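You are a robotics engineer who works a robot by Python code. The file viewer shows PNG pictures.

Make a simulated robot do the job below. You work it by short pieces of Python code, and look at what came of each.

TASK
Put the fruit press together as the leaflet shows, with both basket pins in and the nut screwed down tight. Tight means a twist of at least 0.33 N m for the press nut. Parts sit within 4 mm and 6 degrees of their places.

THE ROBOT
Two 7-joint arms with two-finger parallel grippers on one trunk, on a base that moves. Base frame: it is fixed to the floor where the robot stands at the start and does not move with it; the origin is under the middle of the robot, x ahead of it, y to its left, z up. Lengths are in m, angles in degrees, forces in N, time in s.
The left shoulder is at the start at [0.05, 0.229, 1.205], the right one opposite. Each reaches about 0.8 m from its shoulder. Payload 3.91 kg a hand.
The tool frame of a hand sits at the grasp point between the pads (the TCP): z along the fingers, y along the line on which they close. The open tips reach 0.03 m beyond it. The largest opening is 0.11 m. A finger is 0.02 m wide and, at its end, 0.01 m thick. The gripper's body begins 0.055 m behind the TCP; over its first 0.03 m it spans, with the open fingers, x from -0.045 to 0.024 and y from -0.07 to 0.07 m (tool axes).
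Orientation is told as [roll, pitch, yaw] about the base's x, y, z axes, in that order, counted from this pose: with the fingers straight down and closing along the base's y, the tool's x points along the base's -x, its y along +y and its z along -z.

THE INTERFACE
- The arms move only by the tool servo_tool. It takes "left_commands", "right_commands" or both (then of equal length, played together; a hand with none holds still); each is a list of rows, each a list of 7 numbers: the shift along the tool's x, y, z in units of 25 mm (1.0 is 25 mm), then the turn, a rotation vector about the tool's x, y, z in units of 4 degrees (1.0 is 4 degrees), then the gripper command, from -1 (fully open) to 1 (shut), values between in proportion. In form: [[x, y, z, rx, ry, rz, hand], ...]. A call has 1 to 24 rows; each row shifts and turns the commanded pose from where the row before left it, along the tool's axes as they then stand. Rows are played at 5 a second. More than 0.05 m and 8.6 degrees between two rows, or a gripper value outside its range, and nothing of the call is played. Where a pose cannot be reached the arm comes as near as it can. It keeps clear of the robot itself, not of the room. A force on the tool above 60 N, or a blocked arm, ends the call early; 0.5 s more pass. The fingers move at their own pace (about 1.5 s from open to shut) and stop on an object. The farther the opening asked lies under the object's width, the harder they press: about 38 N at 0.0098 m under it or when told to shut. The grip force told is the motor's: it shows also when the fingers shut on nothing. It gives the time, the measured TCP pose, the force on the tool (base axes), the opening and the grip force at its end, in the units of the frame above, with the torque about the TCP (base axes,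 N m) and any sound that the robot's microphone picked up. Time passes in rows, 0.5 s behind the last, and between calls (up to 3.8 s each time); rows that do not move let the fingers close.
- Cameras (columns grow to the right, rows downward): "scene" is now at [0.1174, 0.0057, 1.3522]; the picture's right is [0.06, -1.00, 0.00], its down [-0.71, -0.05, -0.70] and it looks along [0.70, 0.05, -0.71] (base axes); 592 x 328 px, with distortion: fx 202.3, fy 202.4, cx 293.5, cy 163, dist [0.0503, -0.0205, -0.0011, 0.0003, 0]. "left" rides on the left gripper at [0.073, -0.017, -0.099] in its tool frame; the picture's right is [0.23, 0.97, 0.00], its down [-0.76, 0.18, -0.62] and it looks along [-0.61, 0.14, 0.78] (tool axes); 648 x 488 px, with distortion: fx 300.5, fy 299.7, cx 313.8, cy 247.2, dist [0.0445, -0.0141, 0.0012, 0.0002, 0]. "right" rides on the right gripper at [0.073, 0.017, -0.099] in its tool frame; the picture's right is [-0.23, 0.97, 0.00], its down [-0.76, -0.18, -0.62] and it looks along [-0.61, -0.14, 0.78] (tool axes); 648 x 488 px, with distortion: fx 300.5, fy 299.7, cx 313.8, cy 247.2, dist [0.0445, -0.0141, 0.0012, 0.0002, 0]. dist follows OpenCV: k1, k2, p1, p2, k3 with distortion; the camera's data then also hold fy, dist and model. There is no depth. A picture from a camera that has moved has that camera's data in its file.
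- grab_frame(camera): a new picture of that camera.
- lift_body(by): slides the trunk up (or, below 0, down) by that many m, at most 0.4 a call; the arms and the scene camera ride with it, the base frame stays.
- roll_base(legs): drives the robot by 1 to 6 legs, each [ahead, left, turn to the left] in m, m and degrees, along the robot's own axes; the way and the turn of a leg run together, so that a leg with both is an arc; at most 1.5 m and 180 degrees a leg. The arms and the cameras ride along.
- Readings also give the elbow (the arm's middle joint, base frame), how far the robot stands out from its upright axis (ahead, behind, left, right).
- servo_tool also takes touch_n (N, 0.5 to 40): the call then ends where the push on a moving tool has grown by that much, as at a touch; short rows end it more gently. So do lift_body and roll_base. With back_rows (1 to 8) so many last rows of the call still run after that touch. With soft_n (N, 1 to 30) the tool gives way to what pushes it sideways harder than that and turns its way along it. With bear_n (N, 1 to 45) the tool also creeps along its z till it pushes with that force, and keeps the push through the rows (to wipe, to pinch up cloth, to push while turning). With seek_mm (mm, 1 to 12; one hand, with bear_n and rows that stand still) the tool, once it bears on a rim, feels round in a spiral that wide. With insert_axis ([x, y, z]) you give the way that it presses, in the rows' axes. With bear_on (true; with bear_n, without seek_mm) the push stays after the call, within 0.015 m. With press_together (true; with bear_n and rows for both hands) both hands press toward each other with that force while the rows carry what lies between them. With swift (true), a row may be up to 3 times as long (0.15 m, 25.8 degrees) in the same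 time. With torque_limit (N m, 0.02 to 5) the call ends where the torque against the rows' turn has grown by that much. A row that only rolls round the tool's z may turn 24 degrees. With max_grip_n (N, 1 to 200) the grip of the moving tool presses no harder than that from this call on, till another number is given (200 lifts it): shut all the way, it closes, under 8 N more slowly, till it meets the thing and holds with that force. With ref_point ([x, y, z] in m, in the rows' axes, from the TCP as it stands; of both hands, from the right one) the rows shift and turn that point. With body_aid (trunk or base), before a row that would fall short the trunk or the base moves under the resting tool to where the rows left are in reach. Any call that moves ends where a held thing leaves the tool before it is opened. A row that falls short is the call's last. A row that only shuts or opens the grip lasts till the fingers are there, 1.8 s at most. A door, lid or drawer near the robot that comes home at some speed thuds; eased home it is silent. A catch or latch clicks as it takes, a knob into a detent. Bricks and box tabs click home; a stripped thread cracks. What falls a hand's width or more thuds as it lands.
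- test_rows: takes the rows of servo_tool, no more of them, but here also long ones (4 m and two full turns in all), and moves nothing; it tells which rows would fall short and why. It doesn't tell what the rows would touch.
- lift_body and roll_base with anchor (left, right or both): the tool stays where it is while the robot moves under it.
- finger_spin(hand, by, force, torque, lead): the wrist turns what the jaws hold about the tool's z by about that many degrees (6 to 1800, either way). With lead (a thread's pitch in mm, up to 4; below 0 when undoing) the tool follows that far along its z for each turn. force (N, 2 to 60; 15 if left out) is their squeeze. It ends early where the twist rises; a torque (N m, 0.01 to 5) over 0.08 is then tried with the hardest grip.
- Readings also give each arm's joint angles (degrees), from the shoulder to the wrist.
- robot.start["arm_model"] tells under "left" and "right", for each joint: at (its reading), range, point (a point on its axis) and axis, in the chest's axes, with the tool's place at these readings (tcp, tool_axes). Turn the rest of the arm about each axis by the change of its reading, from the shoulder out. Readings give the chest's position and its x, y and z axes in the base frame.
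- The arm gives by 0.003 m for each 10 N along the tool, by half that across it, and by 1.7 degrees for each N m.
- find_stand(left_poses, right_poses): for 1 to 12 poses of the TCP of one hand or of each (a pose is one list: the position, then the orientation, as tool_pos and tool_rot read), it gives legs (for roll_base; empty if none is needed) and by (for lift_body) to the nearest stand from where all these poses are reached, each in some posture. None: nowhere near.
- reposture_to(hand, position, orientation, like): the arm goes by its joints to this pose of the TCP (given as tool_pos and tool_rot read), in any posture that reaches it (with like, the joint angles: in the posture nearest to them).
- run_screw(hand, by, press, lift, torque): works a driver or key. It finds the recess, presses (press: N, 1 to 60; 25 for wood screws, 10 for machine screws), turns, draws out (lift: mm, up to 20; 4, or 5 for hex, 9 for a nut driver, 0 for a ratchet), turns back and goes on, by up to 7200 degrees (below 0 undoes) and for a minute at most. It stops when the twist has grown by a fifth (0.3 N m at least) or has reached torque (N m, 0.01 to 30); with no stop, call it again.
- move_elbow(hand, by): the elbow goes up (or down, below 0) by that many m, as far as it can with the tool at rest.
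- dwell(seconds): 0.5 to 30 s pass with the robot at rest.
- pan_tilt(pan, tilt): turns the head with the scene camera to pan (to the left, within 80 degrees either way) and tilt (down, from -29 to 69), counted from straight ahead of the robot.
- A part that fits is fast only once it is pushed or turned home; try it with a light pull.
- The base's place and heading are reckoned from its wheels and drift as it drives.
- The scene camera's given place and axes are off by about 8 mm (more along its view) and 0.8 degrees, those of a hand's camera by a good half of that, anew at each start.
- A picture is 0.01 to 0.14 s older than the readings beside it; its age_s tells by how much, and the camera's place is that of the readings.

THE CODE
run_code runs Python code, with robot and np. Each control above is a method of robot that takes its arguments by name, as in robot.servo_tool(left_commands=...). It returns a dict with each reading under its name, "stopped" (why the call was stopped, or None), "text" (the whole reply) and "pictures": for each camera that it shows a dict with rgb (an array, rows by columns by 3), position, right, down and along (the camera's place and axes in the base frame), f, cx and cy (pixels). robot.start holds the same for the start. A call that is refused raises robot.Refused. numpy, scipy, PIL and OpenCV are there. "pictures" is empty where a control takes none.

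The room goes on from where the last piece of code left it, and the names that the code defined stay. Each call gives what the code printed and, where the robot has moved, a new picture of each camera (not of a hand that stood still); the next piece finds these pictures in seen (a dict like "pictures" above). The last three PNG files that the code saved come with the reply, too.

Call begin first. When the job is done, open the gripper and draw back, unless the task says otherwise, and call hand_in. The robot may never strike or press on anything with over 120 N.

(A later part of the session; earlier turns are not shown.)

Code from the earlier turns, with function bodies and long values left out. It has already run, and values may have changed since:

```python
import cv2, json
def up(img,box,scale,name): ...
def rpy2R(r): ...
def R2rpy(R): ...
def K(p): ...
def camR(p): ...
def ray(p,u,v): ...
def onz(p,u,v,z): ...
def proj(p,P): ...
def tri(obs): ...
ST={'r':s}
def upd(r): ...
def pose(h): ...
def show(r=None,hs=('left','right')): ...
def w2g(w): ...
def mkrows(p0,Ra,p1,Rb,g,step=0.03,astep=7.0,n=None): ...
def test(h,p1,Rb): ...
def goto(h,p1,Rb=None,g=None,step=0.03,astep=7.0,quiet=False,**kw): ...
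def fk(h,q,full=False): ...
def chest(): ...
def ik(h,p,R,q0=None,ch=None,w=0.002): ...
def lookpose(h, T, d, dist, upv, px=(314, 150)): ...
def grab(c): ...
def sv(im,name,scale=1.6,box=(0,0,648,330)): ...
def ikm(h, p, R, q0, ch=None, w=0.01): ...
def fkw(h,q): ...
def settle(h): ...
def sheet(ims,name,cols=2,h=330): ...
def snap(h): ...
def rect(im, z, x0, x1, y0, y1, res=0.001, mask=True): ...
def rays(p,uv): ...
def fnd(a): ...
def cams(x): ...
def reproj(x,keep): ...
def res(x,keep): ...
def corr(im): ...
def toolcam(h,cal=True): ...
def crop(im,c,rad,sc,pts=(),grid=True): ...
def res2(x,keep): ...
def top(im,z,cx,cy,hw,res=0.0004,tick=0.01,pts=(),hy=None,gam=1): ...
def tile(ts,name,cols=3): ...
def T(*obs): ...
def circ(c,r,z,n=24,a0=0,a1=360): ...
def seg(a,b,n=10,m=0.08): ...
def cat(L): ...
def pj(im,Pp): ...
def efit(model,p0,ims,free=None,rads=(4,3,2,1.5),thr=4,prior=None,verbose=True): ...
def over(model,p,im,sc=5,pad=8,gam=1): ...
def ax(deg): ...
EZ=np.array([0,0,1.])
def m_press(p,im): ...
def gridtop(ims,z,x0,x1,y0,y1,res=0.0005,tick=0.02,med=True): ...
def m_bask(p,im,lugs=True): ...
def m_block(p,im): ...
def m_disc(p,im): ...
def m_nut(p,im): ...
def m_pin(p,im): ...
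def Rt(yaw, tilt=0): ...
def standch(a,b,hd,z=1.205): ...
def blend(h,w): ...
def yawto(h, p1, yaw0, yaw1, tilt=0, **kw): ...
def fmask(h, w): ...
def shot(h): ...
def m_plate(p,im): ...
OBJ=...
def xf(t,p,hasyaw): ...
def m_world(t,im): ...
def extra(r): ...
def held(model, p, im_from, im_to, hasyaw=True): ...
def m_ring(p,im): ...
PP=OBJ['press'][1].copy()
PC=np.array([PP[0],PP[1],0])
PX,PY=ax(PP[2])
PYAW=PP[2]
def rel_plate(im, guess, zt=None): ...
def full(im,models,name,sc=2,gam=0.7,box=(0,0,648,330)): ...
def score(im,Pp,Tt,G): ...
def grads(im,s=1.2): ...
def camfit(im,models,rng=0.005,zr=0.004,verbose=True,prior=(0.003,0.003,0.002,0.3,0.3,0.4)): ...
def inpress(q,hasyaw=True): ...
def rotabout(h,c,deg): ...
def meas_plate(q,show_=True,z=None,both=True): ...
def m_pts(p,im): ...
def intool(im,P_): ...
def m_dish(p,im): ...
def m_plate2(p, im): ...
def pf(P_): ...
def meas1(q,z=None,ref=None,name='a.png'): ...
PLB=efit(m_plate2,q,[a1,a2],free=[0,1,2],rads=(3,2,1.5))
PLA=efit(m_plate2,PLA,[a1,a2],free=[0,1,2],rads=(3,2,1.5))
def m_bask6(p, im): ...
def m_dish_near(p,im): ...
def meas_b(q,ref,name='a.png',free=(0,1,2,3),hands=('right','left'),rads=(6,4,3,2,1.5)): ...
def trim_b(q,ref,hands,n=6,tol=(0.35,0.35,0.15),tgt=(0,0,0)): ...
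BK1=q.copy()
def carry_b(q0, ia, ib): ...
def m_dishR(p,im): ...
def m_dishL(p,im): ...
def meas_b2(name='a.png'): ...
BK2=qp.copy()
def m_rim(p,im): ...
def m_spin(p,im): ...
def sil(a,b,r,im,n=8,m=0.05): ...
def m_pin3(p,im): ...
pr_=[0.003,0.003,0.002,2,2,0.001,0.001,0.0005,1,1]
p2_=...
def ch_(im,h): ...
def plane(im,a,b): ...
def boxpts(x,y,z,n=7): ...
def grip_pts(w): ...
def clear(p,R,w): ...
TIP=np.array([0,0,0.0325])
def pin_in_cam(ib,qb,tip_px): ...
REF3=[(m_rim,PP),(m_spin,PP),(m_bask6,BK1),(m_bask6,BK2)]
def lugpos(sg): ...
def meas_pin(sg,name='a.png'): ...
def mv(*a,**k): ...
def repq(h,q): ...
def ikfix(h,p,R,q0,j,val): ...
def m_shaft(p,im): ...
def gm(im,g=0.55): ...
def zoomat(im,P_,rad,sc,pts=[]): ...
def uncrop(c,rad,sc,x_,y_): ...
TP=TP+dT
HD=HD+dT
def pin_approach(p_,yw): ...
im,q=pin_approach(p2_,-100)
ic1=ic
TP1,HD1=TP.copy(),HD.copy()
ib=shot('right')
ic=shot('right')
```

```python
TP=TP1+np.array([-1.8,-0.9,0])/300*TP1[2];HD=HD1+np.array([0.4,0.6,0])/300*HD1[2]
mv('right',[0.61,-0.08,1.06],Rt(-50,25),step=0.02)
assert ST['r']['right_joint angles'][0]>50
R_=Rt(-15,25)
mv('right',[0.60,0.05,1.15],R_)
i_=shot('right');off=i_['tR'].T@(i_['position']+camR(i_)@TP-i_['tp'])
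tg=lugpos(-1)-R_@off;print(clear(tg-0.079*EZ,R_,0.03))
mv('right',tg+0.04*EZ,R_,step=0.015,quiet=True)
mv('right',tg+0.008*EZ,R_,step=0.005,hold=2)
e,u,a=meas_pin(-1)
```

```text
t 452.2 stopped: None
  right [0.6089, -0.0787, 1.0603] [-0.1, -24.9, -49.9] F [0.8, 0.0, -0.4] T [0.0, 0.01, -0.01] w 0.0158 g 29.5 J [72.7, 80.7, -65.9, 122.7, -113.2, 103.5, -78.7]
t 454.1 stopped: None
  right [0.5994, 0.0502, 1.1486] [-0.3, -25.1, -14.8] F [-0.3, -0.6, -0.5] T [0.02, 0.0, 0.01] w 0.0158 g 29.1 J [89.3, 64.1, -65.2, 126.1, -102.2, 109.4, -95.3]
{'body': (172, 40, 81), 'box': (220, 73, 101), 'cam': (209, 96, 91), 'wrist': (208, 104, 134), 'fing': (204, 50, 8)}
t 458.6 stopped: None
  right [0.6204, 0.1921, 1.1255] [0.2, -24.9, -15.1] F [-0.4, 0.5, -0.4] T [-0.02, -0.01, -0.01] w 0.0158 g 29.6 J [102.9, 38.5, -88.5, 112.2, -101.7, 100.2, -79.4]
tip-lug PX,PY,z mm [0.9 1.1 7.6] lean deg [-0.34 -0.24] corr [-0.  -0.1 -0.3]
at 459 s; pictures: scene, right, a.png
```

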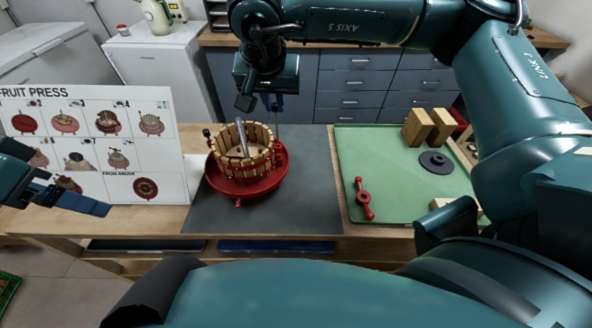

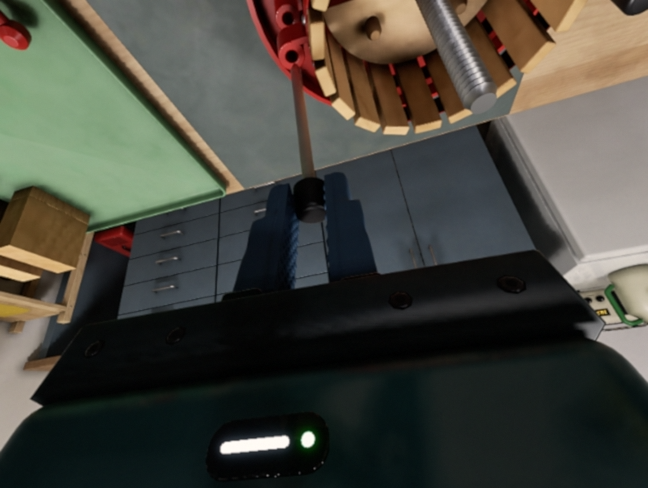

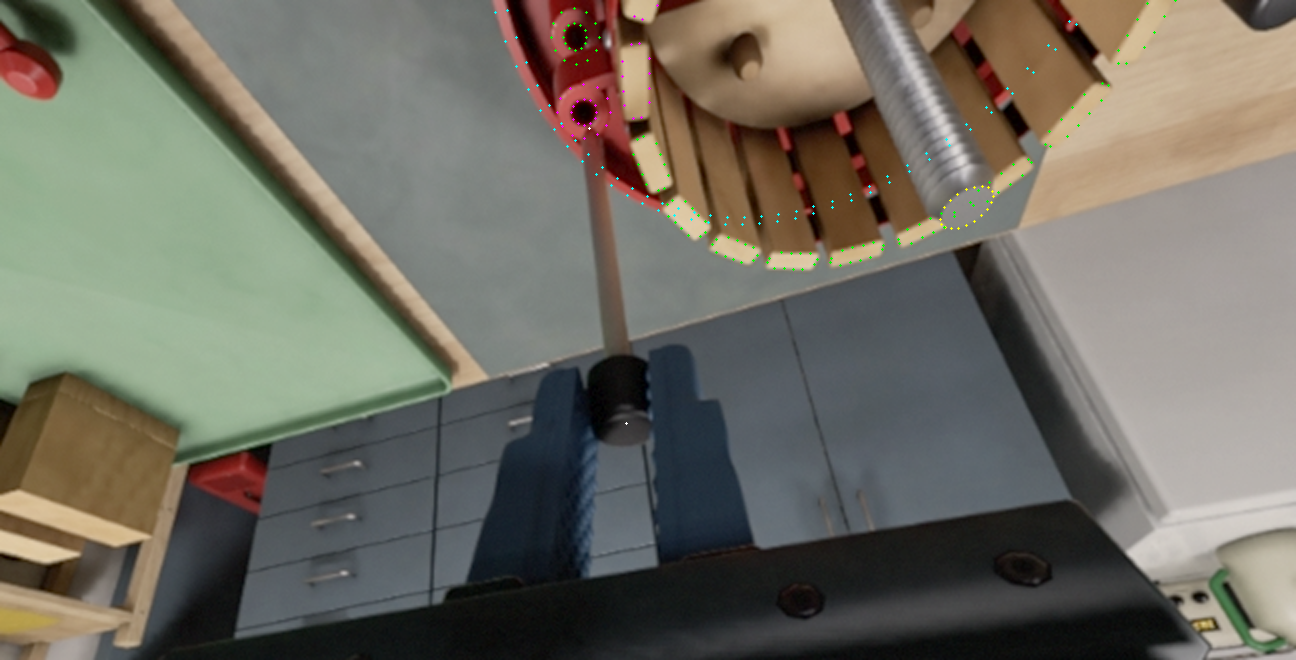

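```python
L_=lugpos(-1)
r=mv('right',d=-e*[1,1,0]-0.004*EZ,step=0.002,w=0,hold=2,quiet=True);e,u,a=meas_pin(-1,None)
if np.linalg.norm(e[:2])>0.0009:
    mv('right',d=-e*[0.7,0.7,0],w=0,hold=2,quiet=True);e,u,a=meas_pin(-1,None)
cs_=[zoomat(a,L_-0.02*EZ,45,5)]
for dz in(0.014,0.029,0.032):
    r=mv('right',d=-e*[0.4,0.4,0]-dz*EZ,step=0.002,touch_n=3,w=0,hold=2)
    e,u,a=meas_pin(-1,None);cs_.append(zoomat(a,L_-0.02*EZ,45,5))
    if r['stopped']:break
tile(cs_,'a.png',2)
```

```text
tip-lug PX,PY,z mm [-0.  -0.1  3.7] lean deg [-0.37 -0.25] corr [-0.3  0.1 -0.8]
t 461.9 stopped: None
  right [0.6223, 0.1912, 1.1087] [0.2, -24.9, -15.1] F [-0.9, -0.2, -0.2] T [-0.02, 0.01, 0.02] w 0.0158 g 29.0 J [101.0, 39.0, -89.7, 113.3, -103.8, 98.8, -78.5]
tip-lug PX,PY,z mm [  1.2  -0.4 -10.3] lean deg [-0.4  -0.24] corr [-1.3  0.6 -0.4]
t 465.5 stopped: None
  right [0.6229, 0.191, 1.0799] [0.2, -24.9, -15.1] F [0.4, 0.0, -0.3] T [0.0, 0.0, -0.02] w 0.0158 g 28.9 J [98.2, 39.1, -91.5, 114.1, -107.1, 96.6, -77.1]
tip-lug PX,PY,z mm [  1.1   0.5 -38. ] lean deg [-0.38 -0.17] corr [-1.4 -0.1 -1.1]
t 469.5 stopped: None
  right [0.6217, 0.1905, 1.0488] [0.2, -24.9, -15.1] F [-0.8, -0.5, 0.2] T [-0.02, 0.02, 0.0] w 0.0158 g 28.7 J [95.6, 39.2, -94.9, 114.9, -110.8, 93.4, -75.2]
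tip-lug PX,PY,z mm [  0.1  -0.1 -70. ] lean deg [-0.36 -0.22] corr [-1.1  0.6 -0.7]
at 470 s; pictures: scene, right, a.png
```

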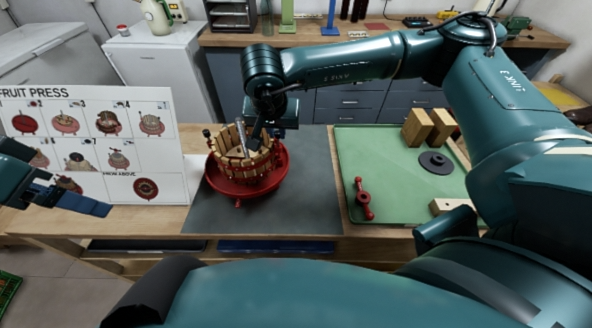

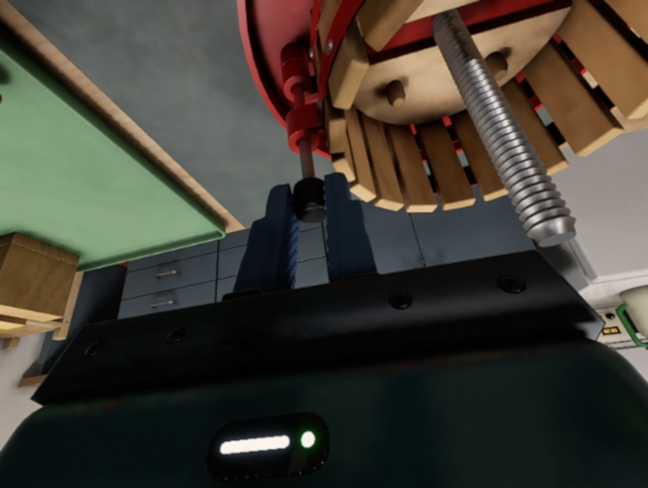

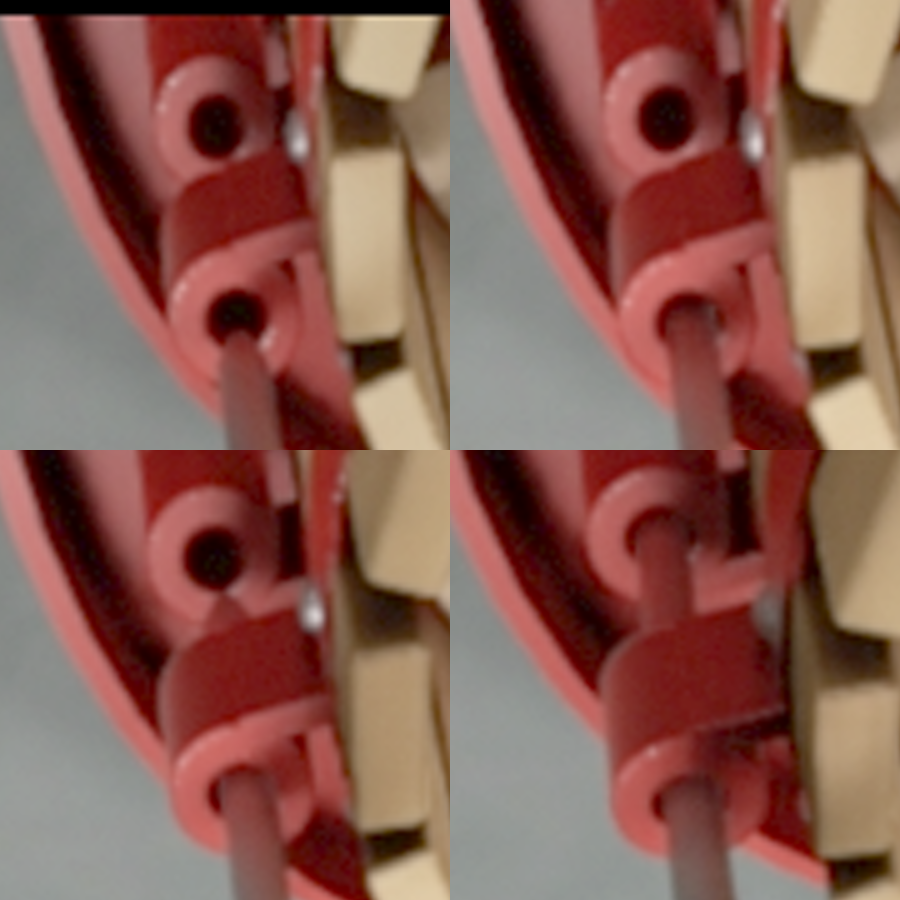

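```python
r=mv('right',d=-0.015*EZ,step=0.001,touch_n=4,w=0,hold=2)
e,u,a=meas_pin(-1,None);ATH=a
mv('right',g=w2g(0.03),hold=4)
mv('right',d=-0.014*PX+0.03*EZ,step=0.006,quiet=True)
mv('right',d=-0.03*PX+0.06*EZ,quiet=True)
VV=[]
for P_,yw in((PC-0.03*PX+1.14*EZ,-15),(PC+0.03*PX+1.14*EZ,-195)):
    if yw<-100: mv('right',PC-0.05*PY+1.14*EZ,Rt(-100),quiet=True)
    mv('right',P_,Rt(yw),quiet=True,g=-1,hold=3);VV.append(camfit(shot('right'),[(m_rim,PP),(m_spin,PP),(m_bask6,BK1),(m_bask6,BK2)],rng=0.003,zr=0.002))
def m_pegs(p,im):
    Pp,Tt=m_plate2(p,im);return Pp[30:],Tt[30:]
for nm,B in(('far',BK1),('near',BK2)):
    B[:]=efit(m_bask6,B,VV,free=[0,1,2,3],rads=(2,1.5),verbose=False);print(nm,inpress(B),B[3])
for B in(PLA,PLB):
    B[:]=efit(m_pegs,B,VV,free=[0,1,2],rads=(3,2,1.5),verbose=False);print('plate',inpress(B))
for sg in(1,-1):
    q=efit(m_pin3,[*(PC+sg*0.094*PY)[:2],1.02,0,0,0.0077,0.0086,0.0033,0.025,0.035],VV,free=[0,1,2],rads=(3,2,1.5),verbose=False);print('pin',inpress(q,False),q[2])
tile([full(v,[(m_plate2,PLA),(m_plate2,PLB),(m_bask6,BK1),(m_bask6,BK2)],None,3,box=(170,0,480,260)) for v in VV],'a.png',2)
```

```text
>> ["stopped in row 14 (right hand): the force on the tool changed by as much as was asked; the commanded pose now lies on the row's line, as far along as the tool got"]
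t 472.9 stopped: stopped in row 14 (right hand): the force on the tool changed by as much as was asked; the commanded pose now lies on the row's line, as far along as the tool got
  right [0.6206, 0.1899, 1.0368] [0.2, -25.1, -15.0] F [0.2, -0.2, -0.6] T [0.04, 0.05, -0.02] w 0.0158 g 29.3 J [94.5, 39.2, -95.6, 114.9, -112.2, 92.6, -74.7]
tip-lug PX,PY,z mm [ -0.4  -0.4 -80.5] lean deg [-0.32 -0.33] corr [-1.2  2.   0.3]
t 474.2 stopped: None
  right [0.6206, 0.1898, 1.0368] [0.1, -25.0, -15.2] F [0.4, 0.2, 0.3] T [0.02, -0.01, 0.0] w 0.03 g 0.2 J [94.5, 39.2, -95.6, 114.9, -112.2, 92.6, -74.7]
camera correction mm/deg [-0.6279 -0.3394  0.237   0.0203 -0.1382 -0.1064]
camera correction mm/deg [ 0.907  -1.5982  1.2118  0.0317  0.0223 -0.1901]
far [-0.1   0.1  -0.15] 0.040291282868388956
near [-0.06  0.11 -0.  ] 0.040465239463115435
plate [-1.05  0.81  0.3 ]
plate [-1.18 -0.39  0.31]
pin [-0.25 93.38  0.  ] 1.0205043279241344
pin [ -0.36 -94.18   0.  ] 1.0216409544245924
at 485 s; pictures: scene, right, a.png
```

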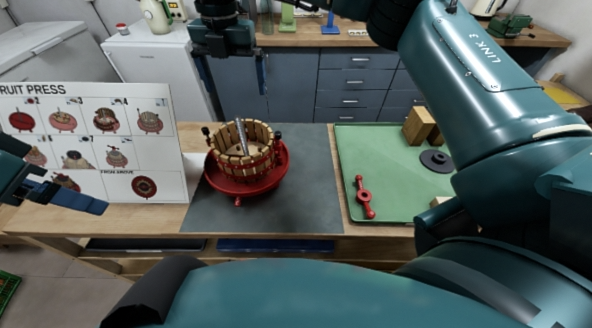

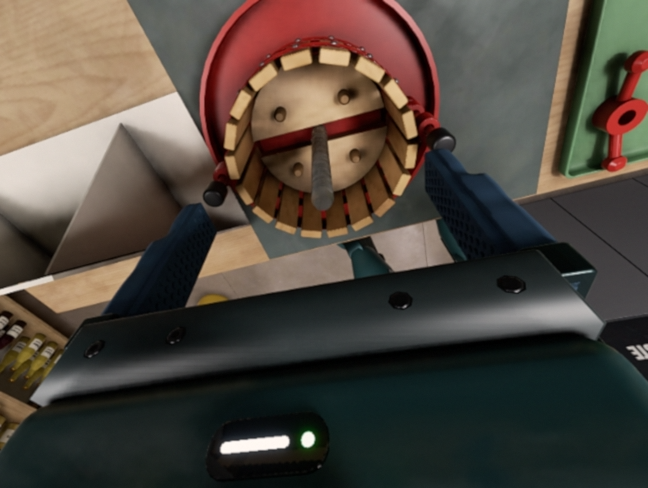

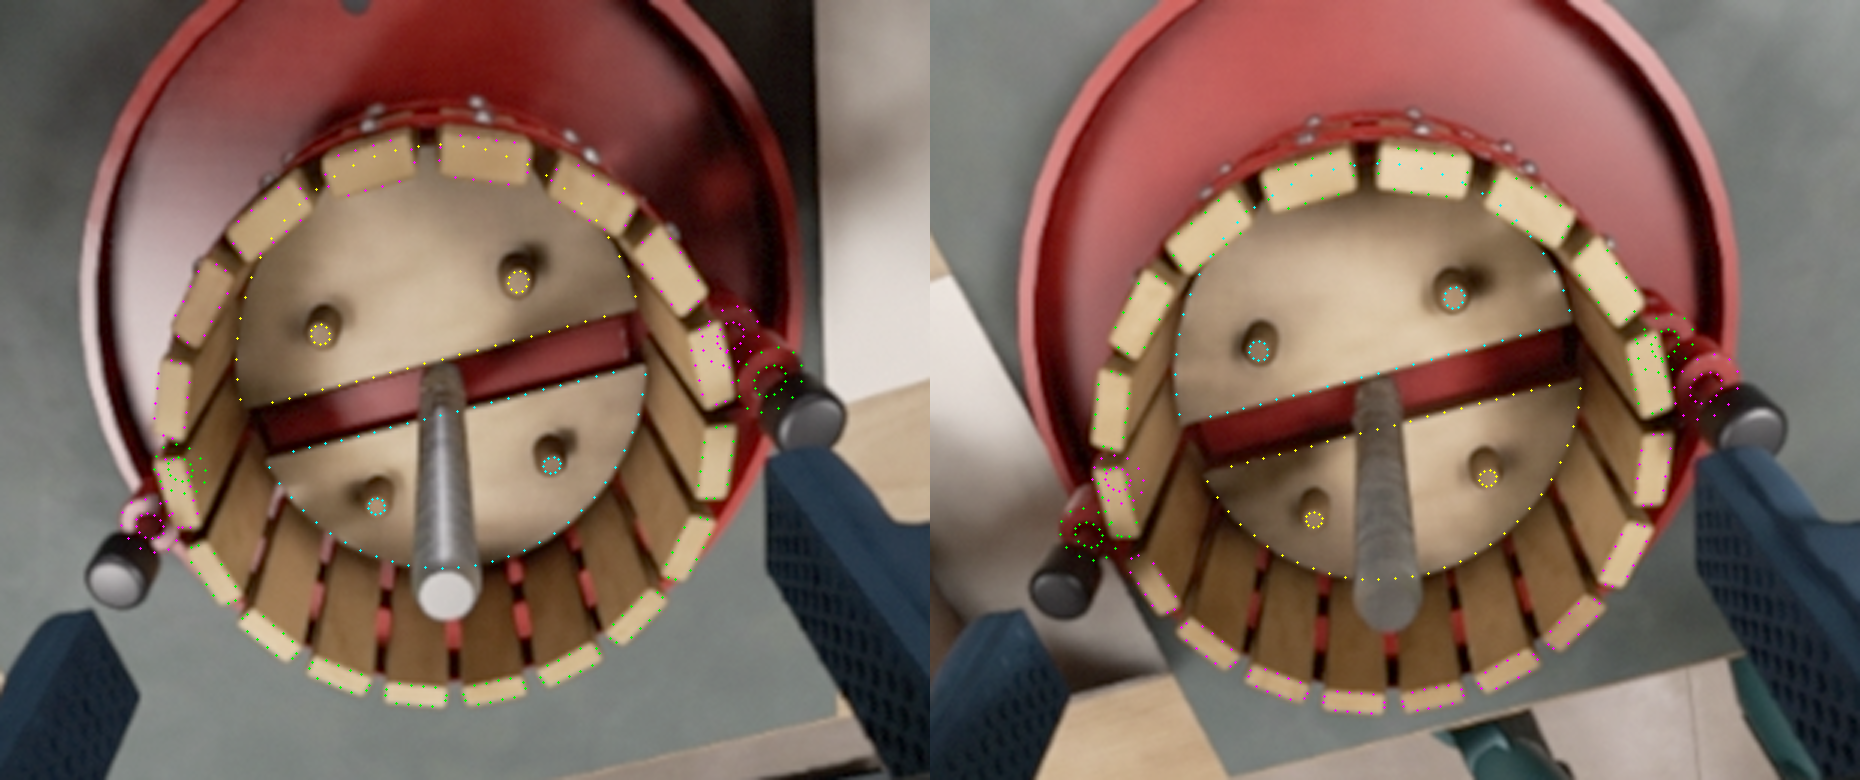

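```python
def m_block3(p,im):
    cx,cy,yaw,hl,hw,zt=p[:6];c=np.array([cx,cy,zt]);ex,ey=ax(yaw);L=[m_block(p,im)]
    v=im['position']-c;H_=0.1*EZ
    sx=np.sign(v@ex) if abs(v@ex)>hl else 0;sy=np.sign(v@ey) if abs(v@ey)>hw else 0
    for a_ in(-1,1):
        for b_ in(-1,1):
            if a_==sx or b_==sy: L.append(seg(c+a_*hl*ex+b_*hw*ey,c+a_*hl*ex+b_*hw*ey-H_,10))
    if sy:L.append(seg(c-hl*ex+sy*hw*ey-H_,c+hl*ex+sy*hw*ey-H_,12))
    if sx:L.append(seg(c+sx*hl*ex-hw*ey-H_,c+sx*hl*ex+hw*ey-H_,6))
    return cat(L)
for sg in(1,-1): print(clear(PC+sg*0.032*PY+1.035*EZ,Rt(-105),0.11))
mv('right',[0.68,0.05,1.13],Rt(-130),quiet=True)
p=OBJ['k1'][1]
mv('right',[p[0],p[1]+0.04,1.06],Rt(p[2]-90))
im=shot('right');q=efit(m_block,p,[im],free=[0,1,2],rads=(4,3,2));print(q[:3]-p[:3]);q2=efit(m_block,OBJ['k2'][1],[im],free=[0,1,2],rads=(4,3,2))
full(im,[(m_block3,q),(m_block3,q2)],'a.png')
```

```text
{'body': (93, 26, 92), 'box': (140, 25, 103), 'cam': (20, 85, 115), 'wrist': (76, 86, 152), 'fing': (102, 52, 5)}
{'body': (156, 26, 92), 'box': (204, 55, 92), 'cam': (84, 49, 115), 'wrist': (138, 86, 152), 'fing': (166, 52, 5)}
t 490.5 stopped: None
  right [0.7061, -0.2514, 1.0606] [0.0, 0.0, -101.3] F [0.6, 0.9, 0.3] T [0.04, 0.01, 0.0] w 0.1098 g 0.1 J [100.3, 73.8, -95.3, 59.7, -89.8, 95.5, -78.6]
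fit [  0.7065  -0.2914 -11.2391   0.045    0.0181   0.9625] n 36 med 0.08
[0.0008 0.0007 0.0081]
fit [  0.6927  -0.3596 -11.2679   0.0451   0.0181   0.9624] n 21 med 0.08
at 490 s; pictures: scene, right, a.png
```

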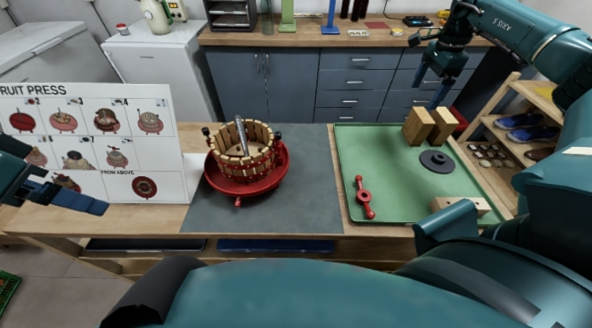

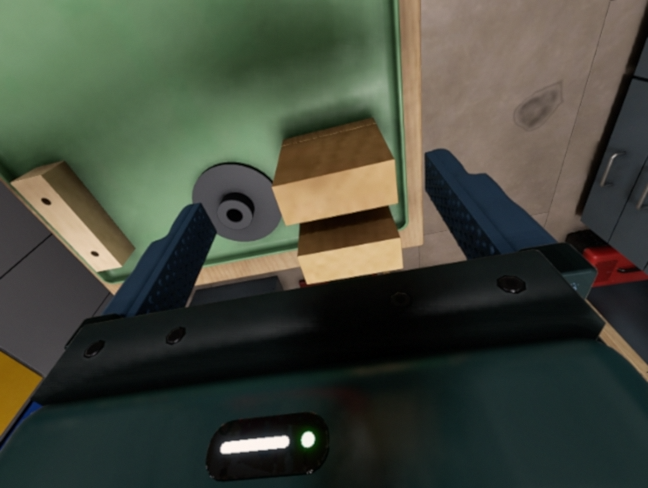

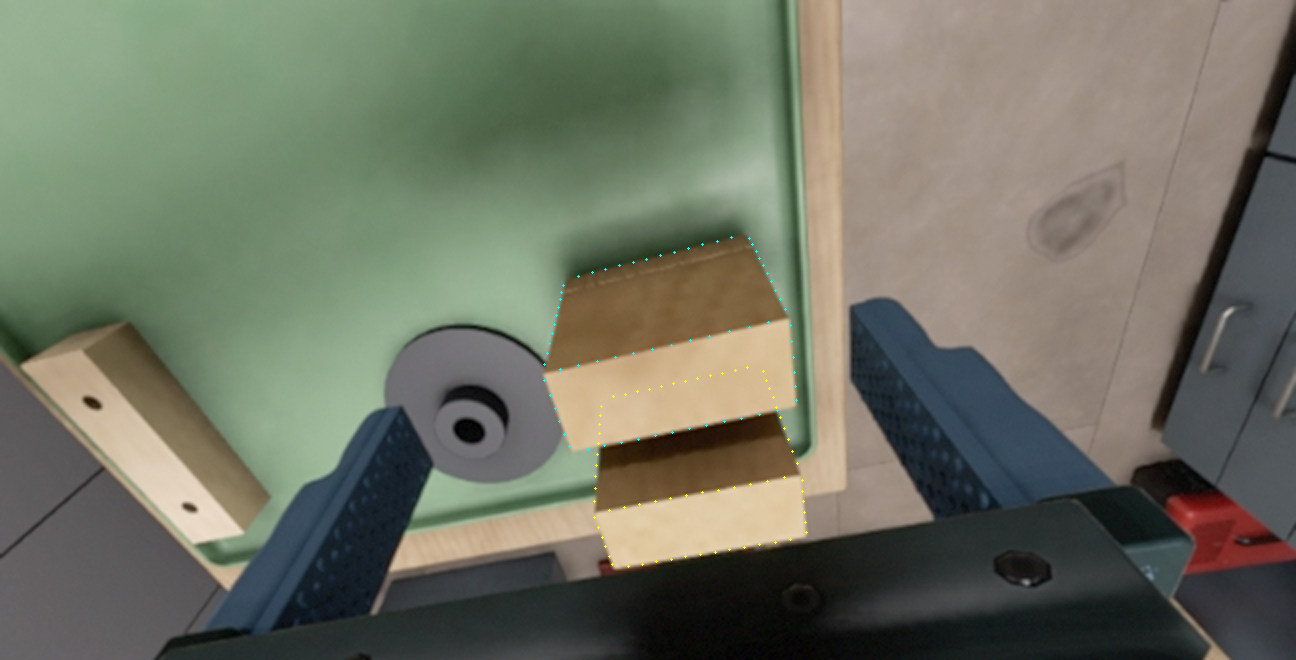

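```python
PRB=[0.004,0.004,1,1,1,0.002]
def pick_block(q):
    mv('right',[q[0],q[1],1.005],Rt(q[2]-90),step=0.015,hold=2)
    im=shot('right');q=efit(m_block3,q,[im],free=[0,1,2,5],rads=(5,3,2),prior=PRB);e=intool(im,[q[0],q[1],q[5]]);print('block top in tool',e)
    if np.abs(e[:2]).max()>0.004: full(im,[(m_block3,q)],'a.png');raise RuntimeError('moved')
    r=mv('right',d=im['tR']@[e[0],e[1],e[2]-0.0155],step=0.005,touch_n=4,hold=2)
    assert not r['stopped']
    mv('right',g=w2g(0.075),max_grip_n=35,hold=5)
    i0=shot('right');q0=efit(m_block3,q,[i0],free=[0,1,2,5],rads=(5,3,2,1.5),prior=PRB);print('gripped',intool(i0,[q0[0],q0[1],q0[5]]))
    mv('right',d=[0,0,0.02],step=0.005,hold=2)
    i1=shot('right');tile([full(i0,[(m_block3,q0)],None,3,box=(150,60,520,330)),full(i1,[(m_block3,carry_k(q0,i0,i1)[0])],None,3,box=(150,60,520,330))],'a.png',1)
    return q0,i0
def carry_k(q0,ia,ib):
    Q=camR(ib)@np.linalg.inv(camR(ia));ex,ey=ax(q0[2]);f=lambda X_:Q@(np.array(X_)-ia['position'])+ib['position']
    t=f([q0[0],q0[1],q0[5]]);bt=f([q0[0],q0[1],q0[5]-0.1]);e2=Q@ex;q=np.array(q0);q[:2]=t[:2];q[5]=t[2];q[2]=np.degrees(np.arctan2(e2[1],e2[0]));return q,bt
q0,i0=pick_block(q)
```

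```text
t 491.9 stopped: None
  right [0.7077, -0.291, 1.0035] [0.0, 0.0, -101.4] F [0.3, 1.0, -0.1] T [-0.03, -0.01, 0.0] w 0.1098 g 0.0 J [92.2, 72.5, -96.3, 49.9, -86.8, 87.3, -87.1]
fit [  0.7068  -0.2926 -11.2772   0.045    0.0181   0.9609] n 72 med 0.19
block top in tool [-0.0019 -0.0004  0.0429]
t 493.7 stopped: None
  right [0.7078, -0.2926, 0.9784] [0.0, 0.0, -101.4] F [0.1, 0.5, 0.2] T [0.0, -0.03, 0.0] w 0.1098 g 0.0 J [88.4, 71.9, -96.6, 48.6, -85.0, 83.6, -87.8]
t 495.5 stopped: None
  right [0.7078, -0.2925, 0.9785] [0.0, 0.0, -101.4] F [-0.3, 0.4, 0.1] T [0.01, 0.08, 0.02] w 0.0894 g 38.1 J [88.4, 71.9, -96.6, 48.6, -85.0, 83.7, -87.8]
fit [  0.7071  -0.2919 -11.3437   0.045    0.0181   0.9616] n 61 med 0.18
gripped [-0.0002 -0.0006  0.0166]
t 496.8 stopped: None
  right [0.7055, -0.2926, 0.9972] [0.0, 0.0, -101.4] F [0.1, 0.7, -2.3] T [-0.02, -0.02, -0.02] w 0.0894 g 38.4 J [91.0, 72.9, -95.7, 50.2, -86.7, 86.5, -87.1]
at 497 s; pictures: scene, right, a.png
```

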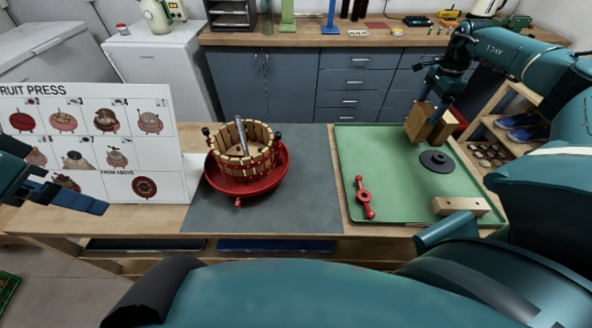

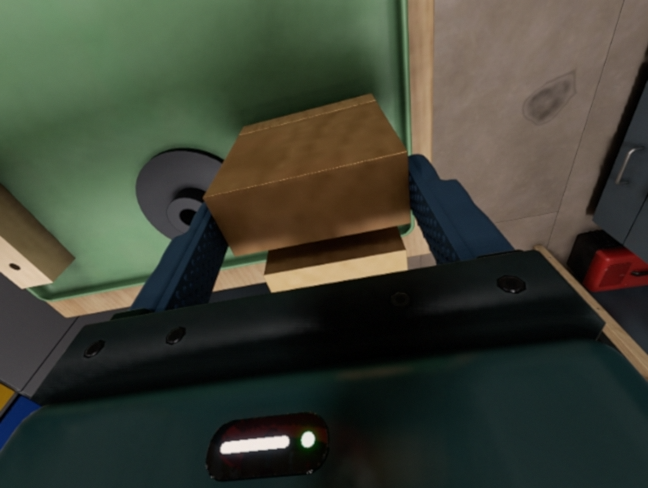

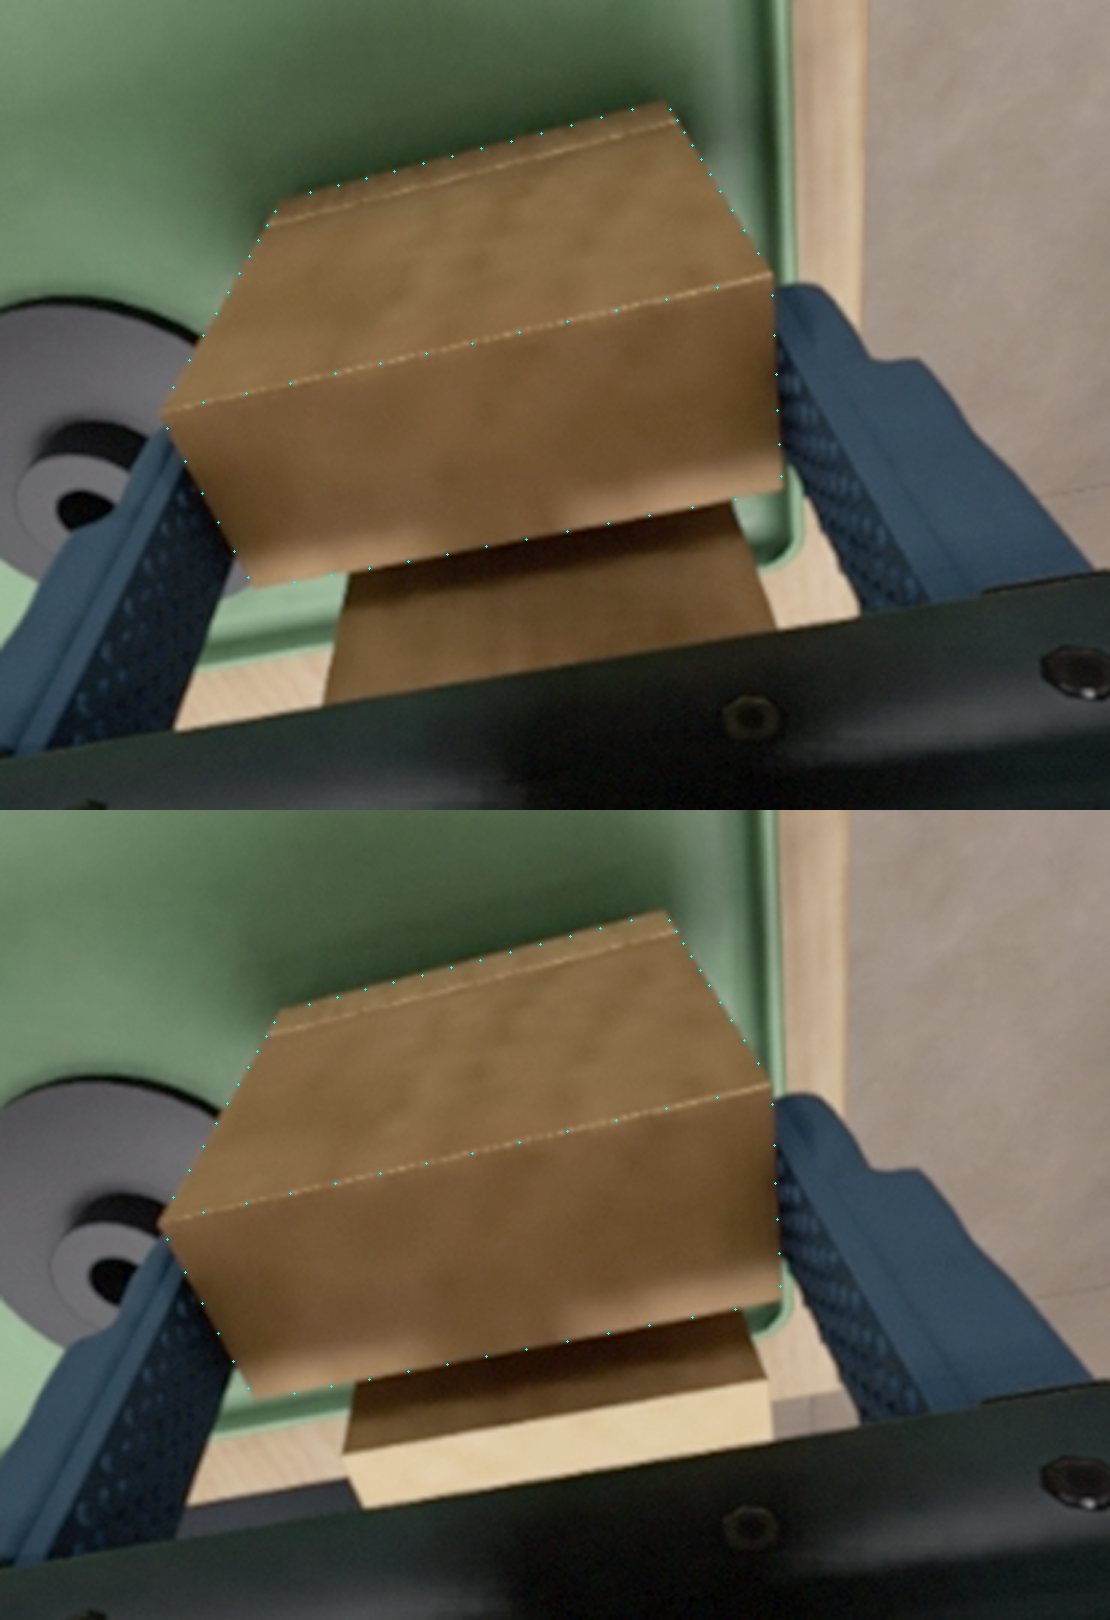

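```python
def pegs(sg):
    o=[]
    for B in(PLA,PLB):
        ex,ey=ax(B[2]);c=np.r_[B[:2],0]+0.030*ex;o.append(max((c+s_*0.032*ey for s_ in(-1,1)),key=lambda X_:sg*(X_-PC)@PY))
    d=o[0]-o[1];return (o[0]+o[1])/2,np.degrees(np.arctan2(d[1],d[0]))
def occl_mask(im,q):
    ex,ey=ax(q[2]);c=np.array([q[0],q[1],q[5]]);pts=np.array([c+a_*0.047*ex+b_*0.02*ey-h_*EZ for a_ in(-1,1) for b_ in(-1,1) for h_ in(0,0.102)])
    m=im['mask'].copy();cv2.fillConvexPoly(m,cv2.convexHull(np.round(pj(im,pts)).astype(np.int32)),0);o=dict(im);o['mask']=m;return o
def meas_k(sg,ref,name='a.png'):
    im=shot('right');im=occl_mask(im,carry_k(q0,i0,im)[0]);a=camfit(im,ref,rng=0.004,zr=0.003,verbose=False)
    q,bt=carry_k(q0,i0,a);c,yw=pegs(sg);e=bt-c-0.920*EZ;ey_=(q[2]-yw+90)%180-90
    print('bottom-pegs PX,PY,z',np.array([e@PX,e@PY,e[2]]).round(4)*1e3,'yaw',round(ey_,2),'top',inpress(q),'corr',(a['dt'][:3]*1e3).round(1),a['dt'][3:].round(2))
    if name: full(a,ref+[(m_block3,q)],name)
    return e,ey_,q,a
c,yw=pegs(-1);print(pf(c),yw-PYAW);Rk=Rt(yw-90)
mv('right',[0.69,-0.22,1.08],step=0.02,quiet=True)
mv('right',[0.64,0.05,1.16],Rk,step=0.02,quiet=True)
mv('right',c-0.015*PY+1.16*EZ,Rk,step=0.012,quiet=True)
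mv('right',c-0.002*PY+1.135*EZ,Rk,step=0.005,hold=2)
REFK=REF3+[(m_pegs,PLA),(m_pegs,PLB)]
e,ey_,q,a=meas_k(-1,REFK)
```

```text
[ -0.95 -31.79] 1.4474185117096532
t 507.4 stopped: None
  right [0.6468, 0.244, 1.1331] [0.0, 0.1, -103.3] F [0.0, -0.2, -3.0] T [-0.03, 0.01, -0.01] w 0.0894 g 37.6 J [105.0, 27.6, -90.6, 83.1, -77.6, 97.7, -5.8]
bottom-pegs PX,PY,z [-0.4 -1.8 97.2] yaw 0.15 top [ -2.08 -33.54   1.6 ] corr [1.4 1.9 0.5] [-0.21 -0.15 -0.06]
at 507 s; pictures: scene, right, a.png
```

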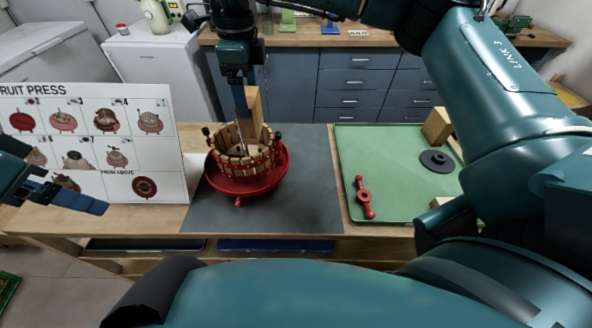

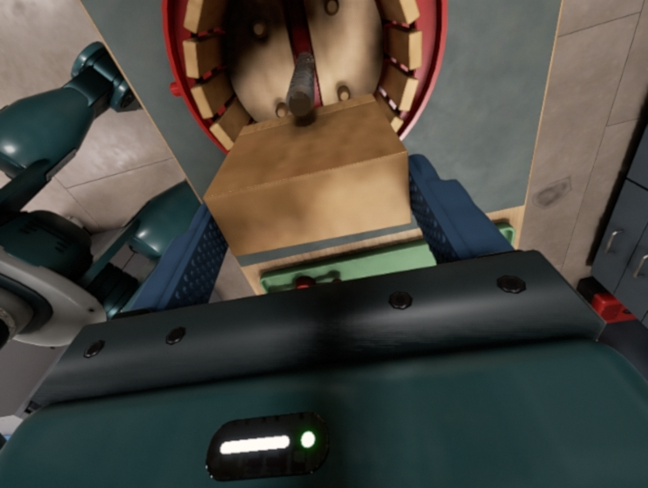

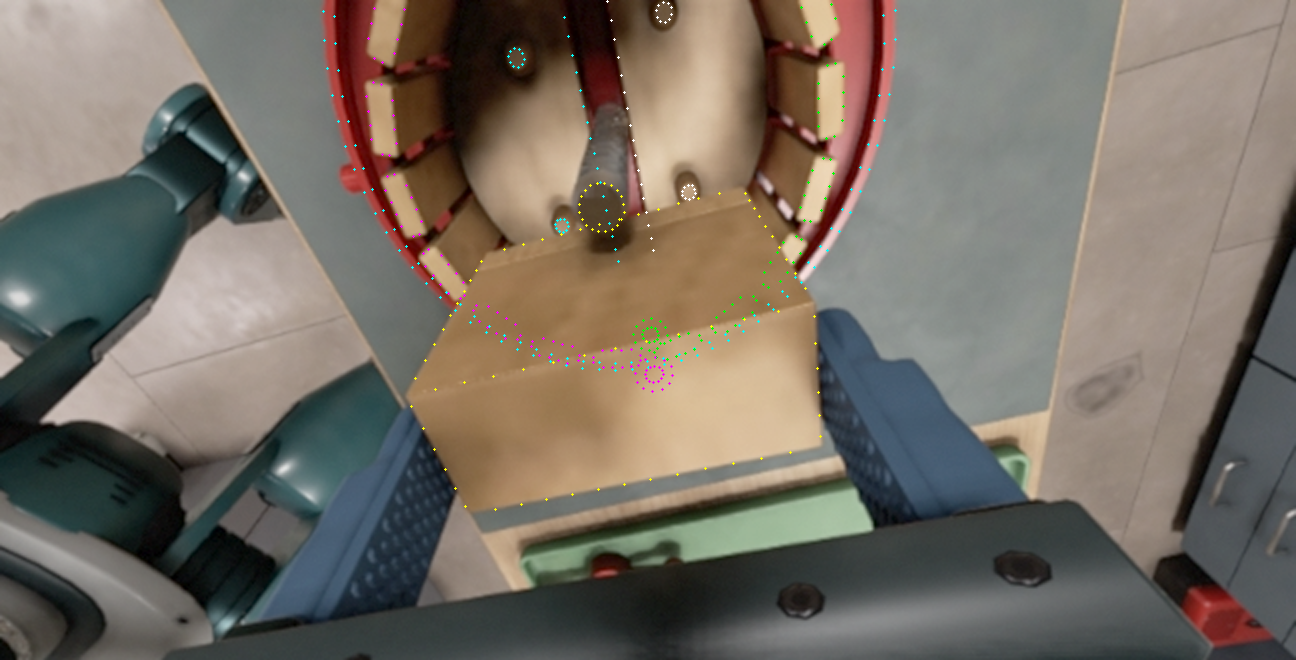

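```python
r=mv('right',d=-e*[1,1,0]-(e[2]-0.022)*EZ,step=0.005,touch_n=3,w=0,hold=2)
e,ey_,q,a=meas_k(-1,REFK)
for it in range(4):
    if np.abs(e[:2]).max()<0.0006 or r['stopped']:break
    mv('right',d=-e*[0.7,0.7,0],w=0,hold=2,quiet=True);e,ey_,q,a=meas_k(-1,REFK)
```

```text
t 511.2 stopped: None
  right [0.6488, 0.2458, 1.0589] [0.0, 0.1, -103.3] F [0.3, 0.5, -2.5] T [-0.02, 0.02, 0.02] w 0.0894 g 38.4 J [98.0, 28.8, -93.7, 86.6, -83.1, 90.5, -4.5]
bottom-pegs PX,PY,z [ 0.2 -0.8 22.3] yaw 0.13 top [ -1.48 -32.71   1.57] corr [0.6 1.1 0.5] [-0.3  -0.04 -0.1 ]
bottom-pegs PX,PY,z [ 0.3  0.1 22.6] yaw 0.12 top [ -1.43 -31.68   1.57] corr [1.2 0.9 0. ] [-0.24 -0.08  0.01]
at 512 s; pictures: scene, right, a.png
```

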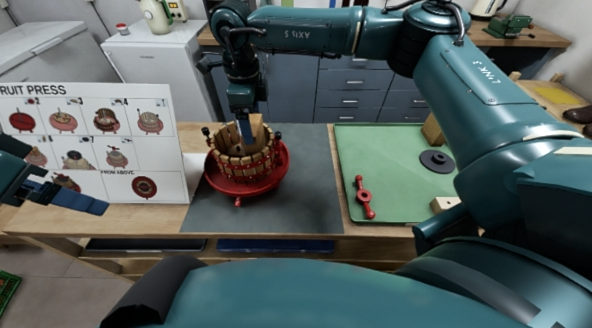

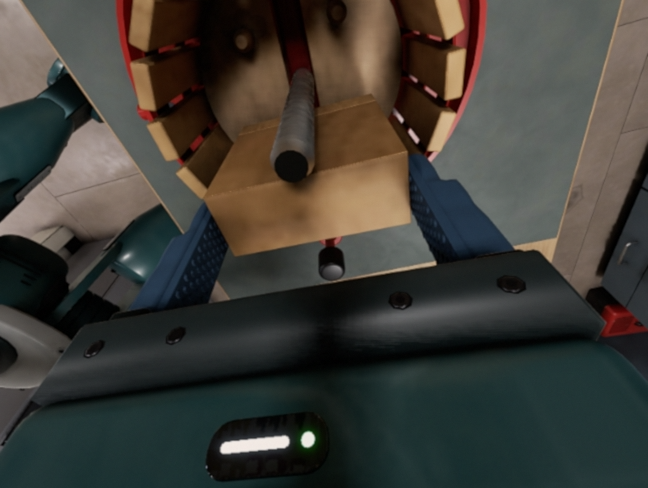

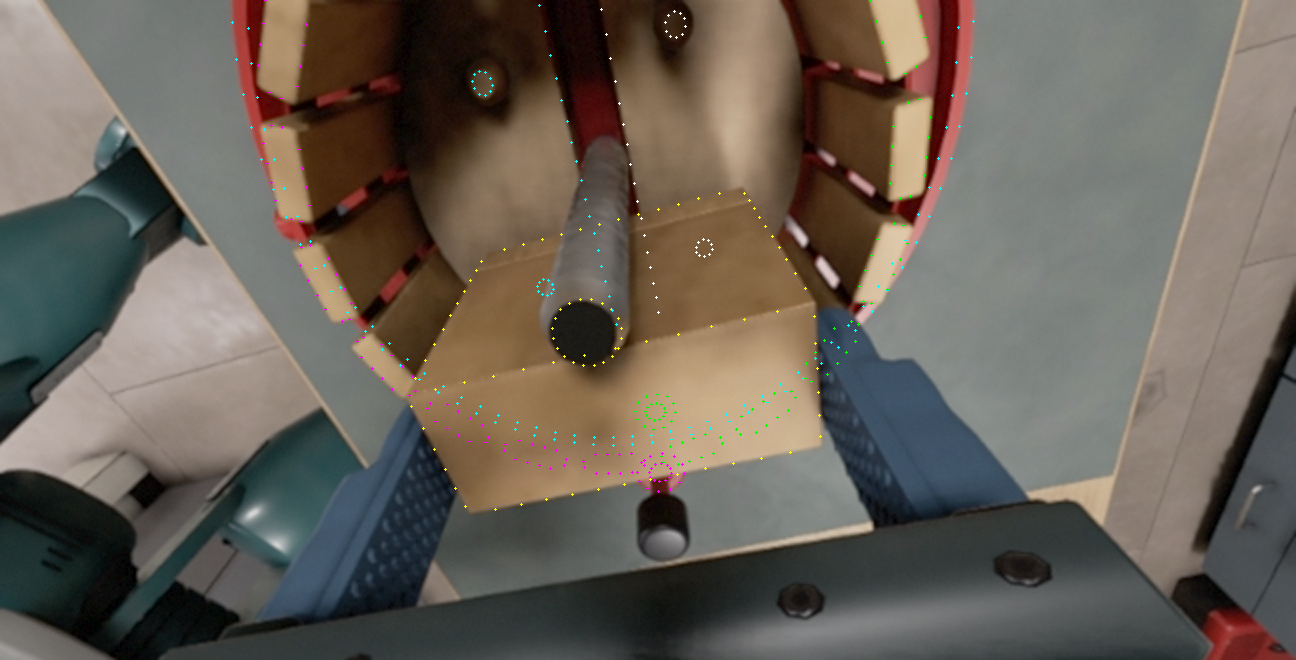

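```python
r=mv('right',d=-0.028*EZ,step=0.0015,touch_n=4,w=0,hold=2)
e,ey_,q,a=meas_k(-1,REFK)
```

```text
>> ["stopped in row 17 (right hand): the force on the tool changed by as much as was asked; the commanded pose now lies on the row's line, as far along as the tool got"]
t 515.8 stopped: stopped in row 17 (right hand): the force on the tool changed by as much as was asked; the commanded pose now lies on the row's line, as far along as the tool got
  right [0.6468, 0.247, 1.036] [0.0, 0.1, -103.3] F [0.1, -1.1, -2.1] T [-0.02, -0.03, 0.01] w 0.0894 g 37.8 J [95.9, 28.8, -94.6, 87.2, -84.8, 88.4, -4.0]
bottom-pegs PX,PY,z [-1.3  0.3  0. ] yaw 0.16 top [ -3.08 -31.83   1.6 ] corr [0.3 0.5 0.7] [-0.1  -0.13 -0.05]
at 516 s; pictures: scene, right, a.png
```

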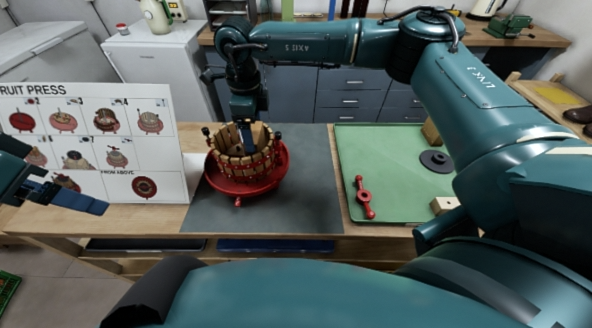

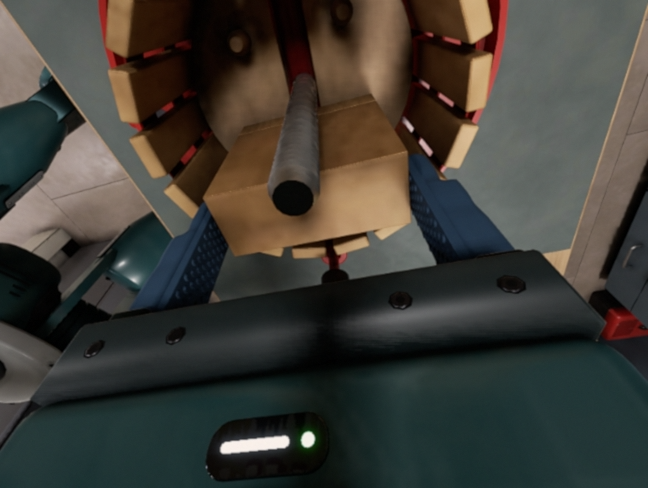

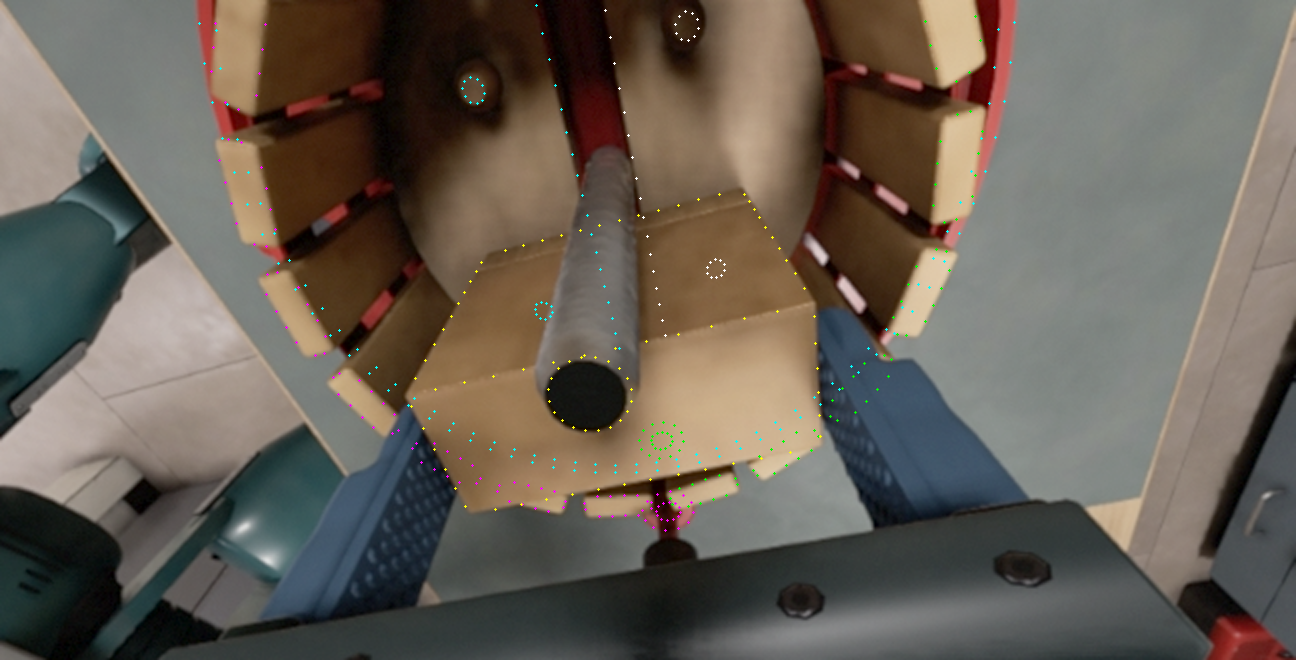

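```python
p1,R1=rotabout('right',q[:2],-0.8)
r=mv('right',p1+0.0018*PX,R1,step=0.001,w=0,hold=2)
e,ey_,q,a=meas_k(-1,REFK,None)
r=mv('right',d=-0.001*EZ,w=0,hold=2)
e,ey_,q,a=meas_k(-1,REFK,None)
mv('right',g=w2g(0.106),hold=4)
mv('right',d=0.035*EZ,step=0.007,quiet=True)
mv('right',d=0.07*EZ)
a=camfit(shot('right'),REF3,rng=0.003,zr=0.002)
q[5]=1.020;KR=efit(m_block3,q,[a],free=[0,1,2,5],rads=(4,3,2,1.5),prior=PRB);print(inpress(KR))
full(a,REFK+[(m_block3,KR)],'a.png')
```

```text
t 516.7 stopped: None
  right [0.6493, 0.2478, 1.0351] [-0.1, 0.0, -104.5] F [0.5, -0.9, -1.4] T [-0.05, 0.09, -0.01] w 0.0894 g 38.1 J [95.8, 28.4, -94.6, 86.4, -84.7, 88.5, -3.4]
bottom-pegs PX,PY,z [ 0.5  1.1 -0.2] yaw -0.9 top [ -0.97 -30.91   0.55] corr [ 0.1 -0.5  1.3] [-0.03 -0.08 -0.02]
t 517.4 stopped: None
  right [0.6493, 0.2478, 1.0351] [0.0, 0.0, -104.5] F [0.6, -0.1, -0.3] T [-0.01, 0.08, 0.01] w 0.0894 g 38.3 J [95.8, 28.5, -94.6, 86.4, -84.7, 88.5, -3.5]
bottom-pegs PX,PY,z [ 0.5  1.1 -0.2] yaw -0.87 top [ -1.03 -30.93   0.57] corr [ 0.  -0.5  1.3] [-0.05 -0.09 -0.02]
t 519.0 stopped: None
  right [0.6483, 0.2469, 1.0336] [0.0, 0.0, -104.5] F [-0.3, -1.1, 0.9] T [-0.01, 0.01, -0.04] w 0.1067 g 0.1 J [95.7, 28.5, -94.7, 86.4, -84.8, 88.4, -3.5]
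t 521.5 stopped: None
  right [0.6487, 0.2478, 1.1391] [0.0, 0.0, -104.5] F [-0.3, -0.5, -0.2] T [0.01, 0.01, -0.02] w 0.1067 g 0.0 J [104.7, 26.6, -89.1, 81.9, -77.9, 99.1, -4.8]
camera correction mm/deg [ 0.0943  0.854   0.889  -0.0439 -0.2228 -0.095 ]
fit [  0.6499   0.2487 -14.3726   0.045    0.0181   1.0199] n 67 med 0.14
[ -0.67 -30.47   0.71]
at 521 s; pictures: scene, right, a.png
```

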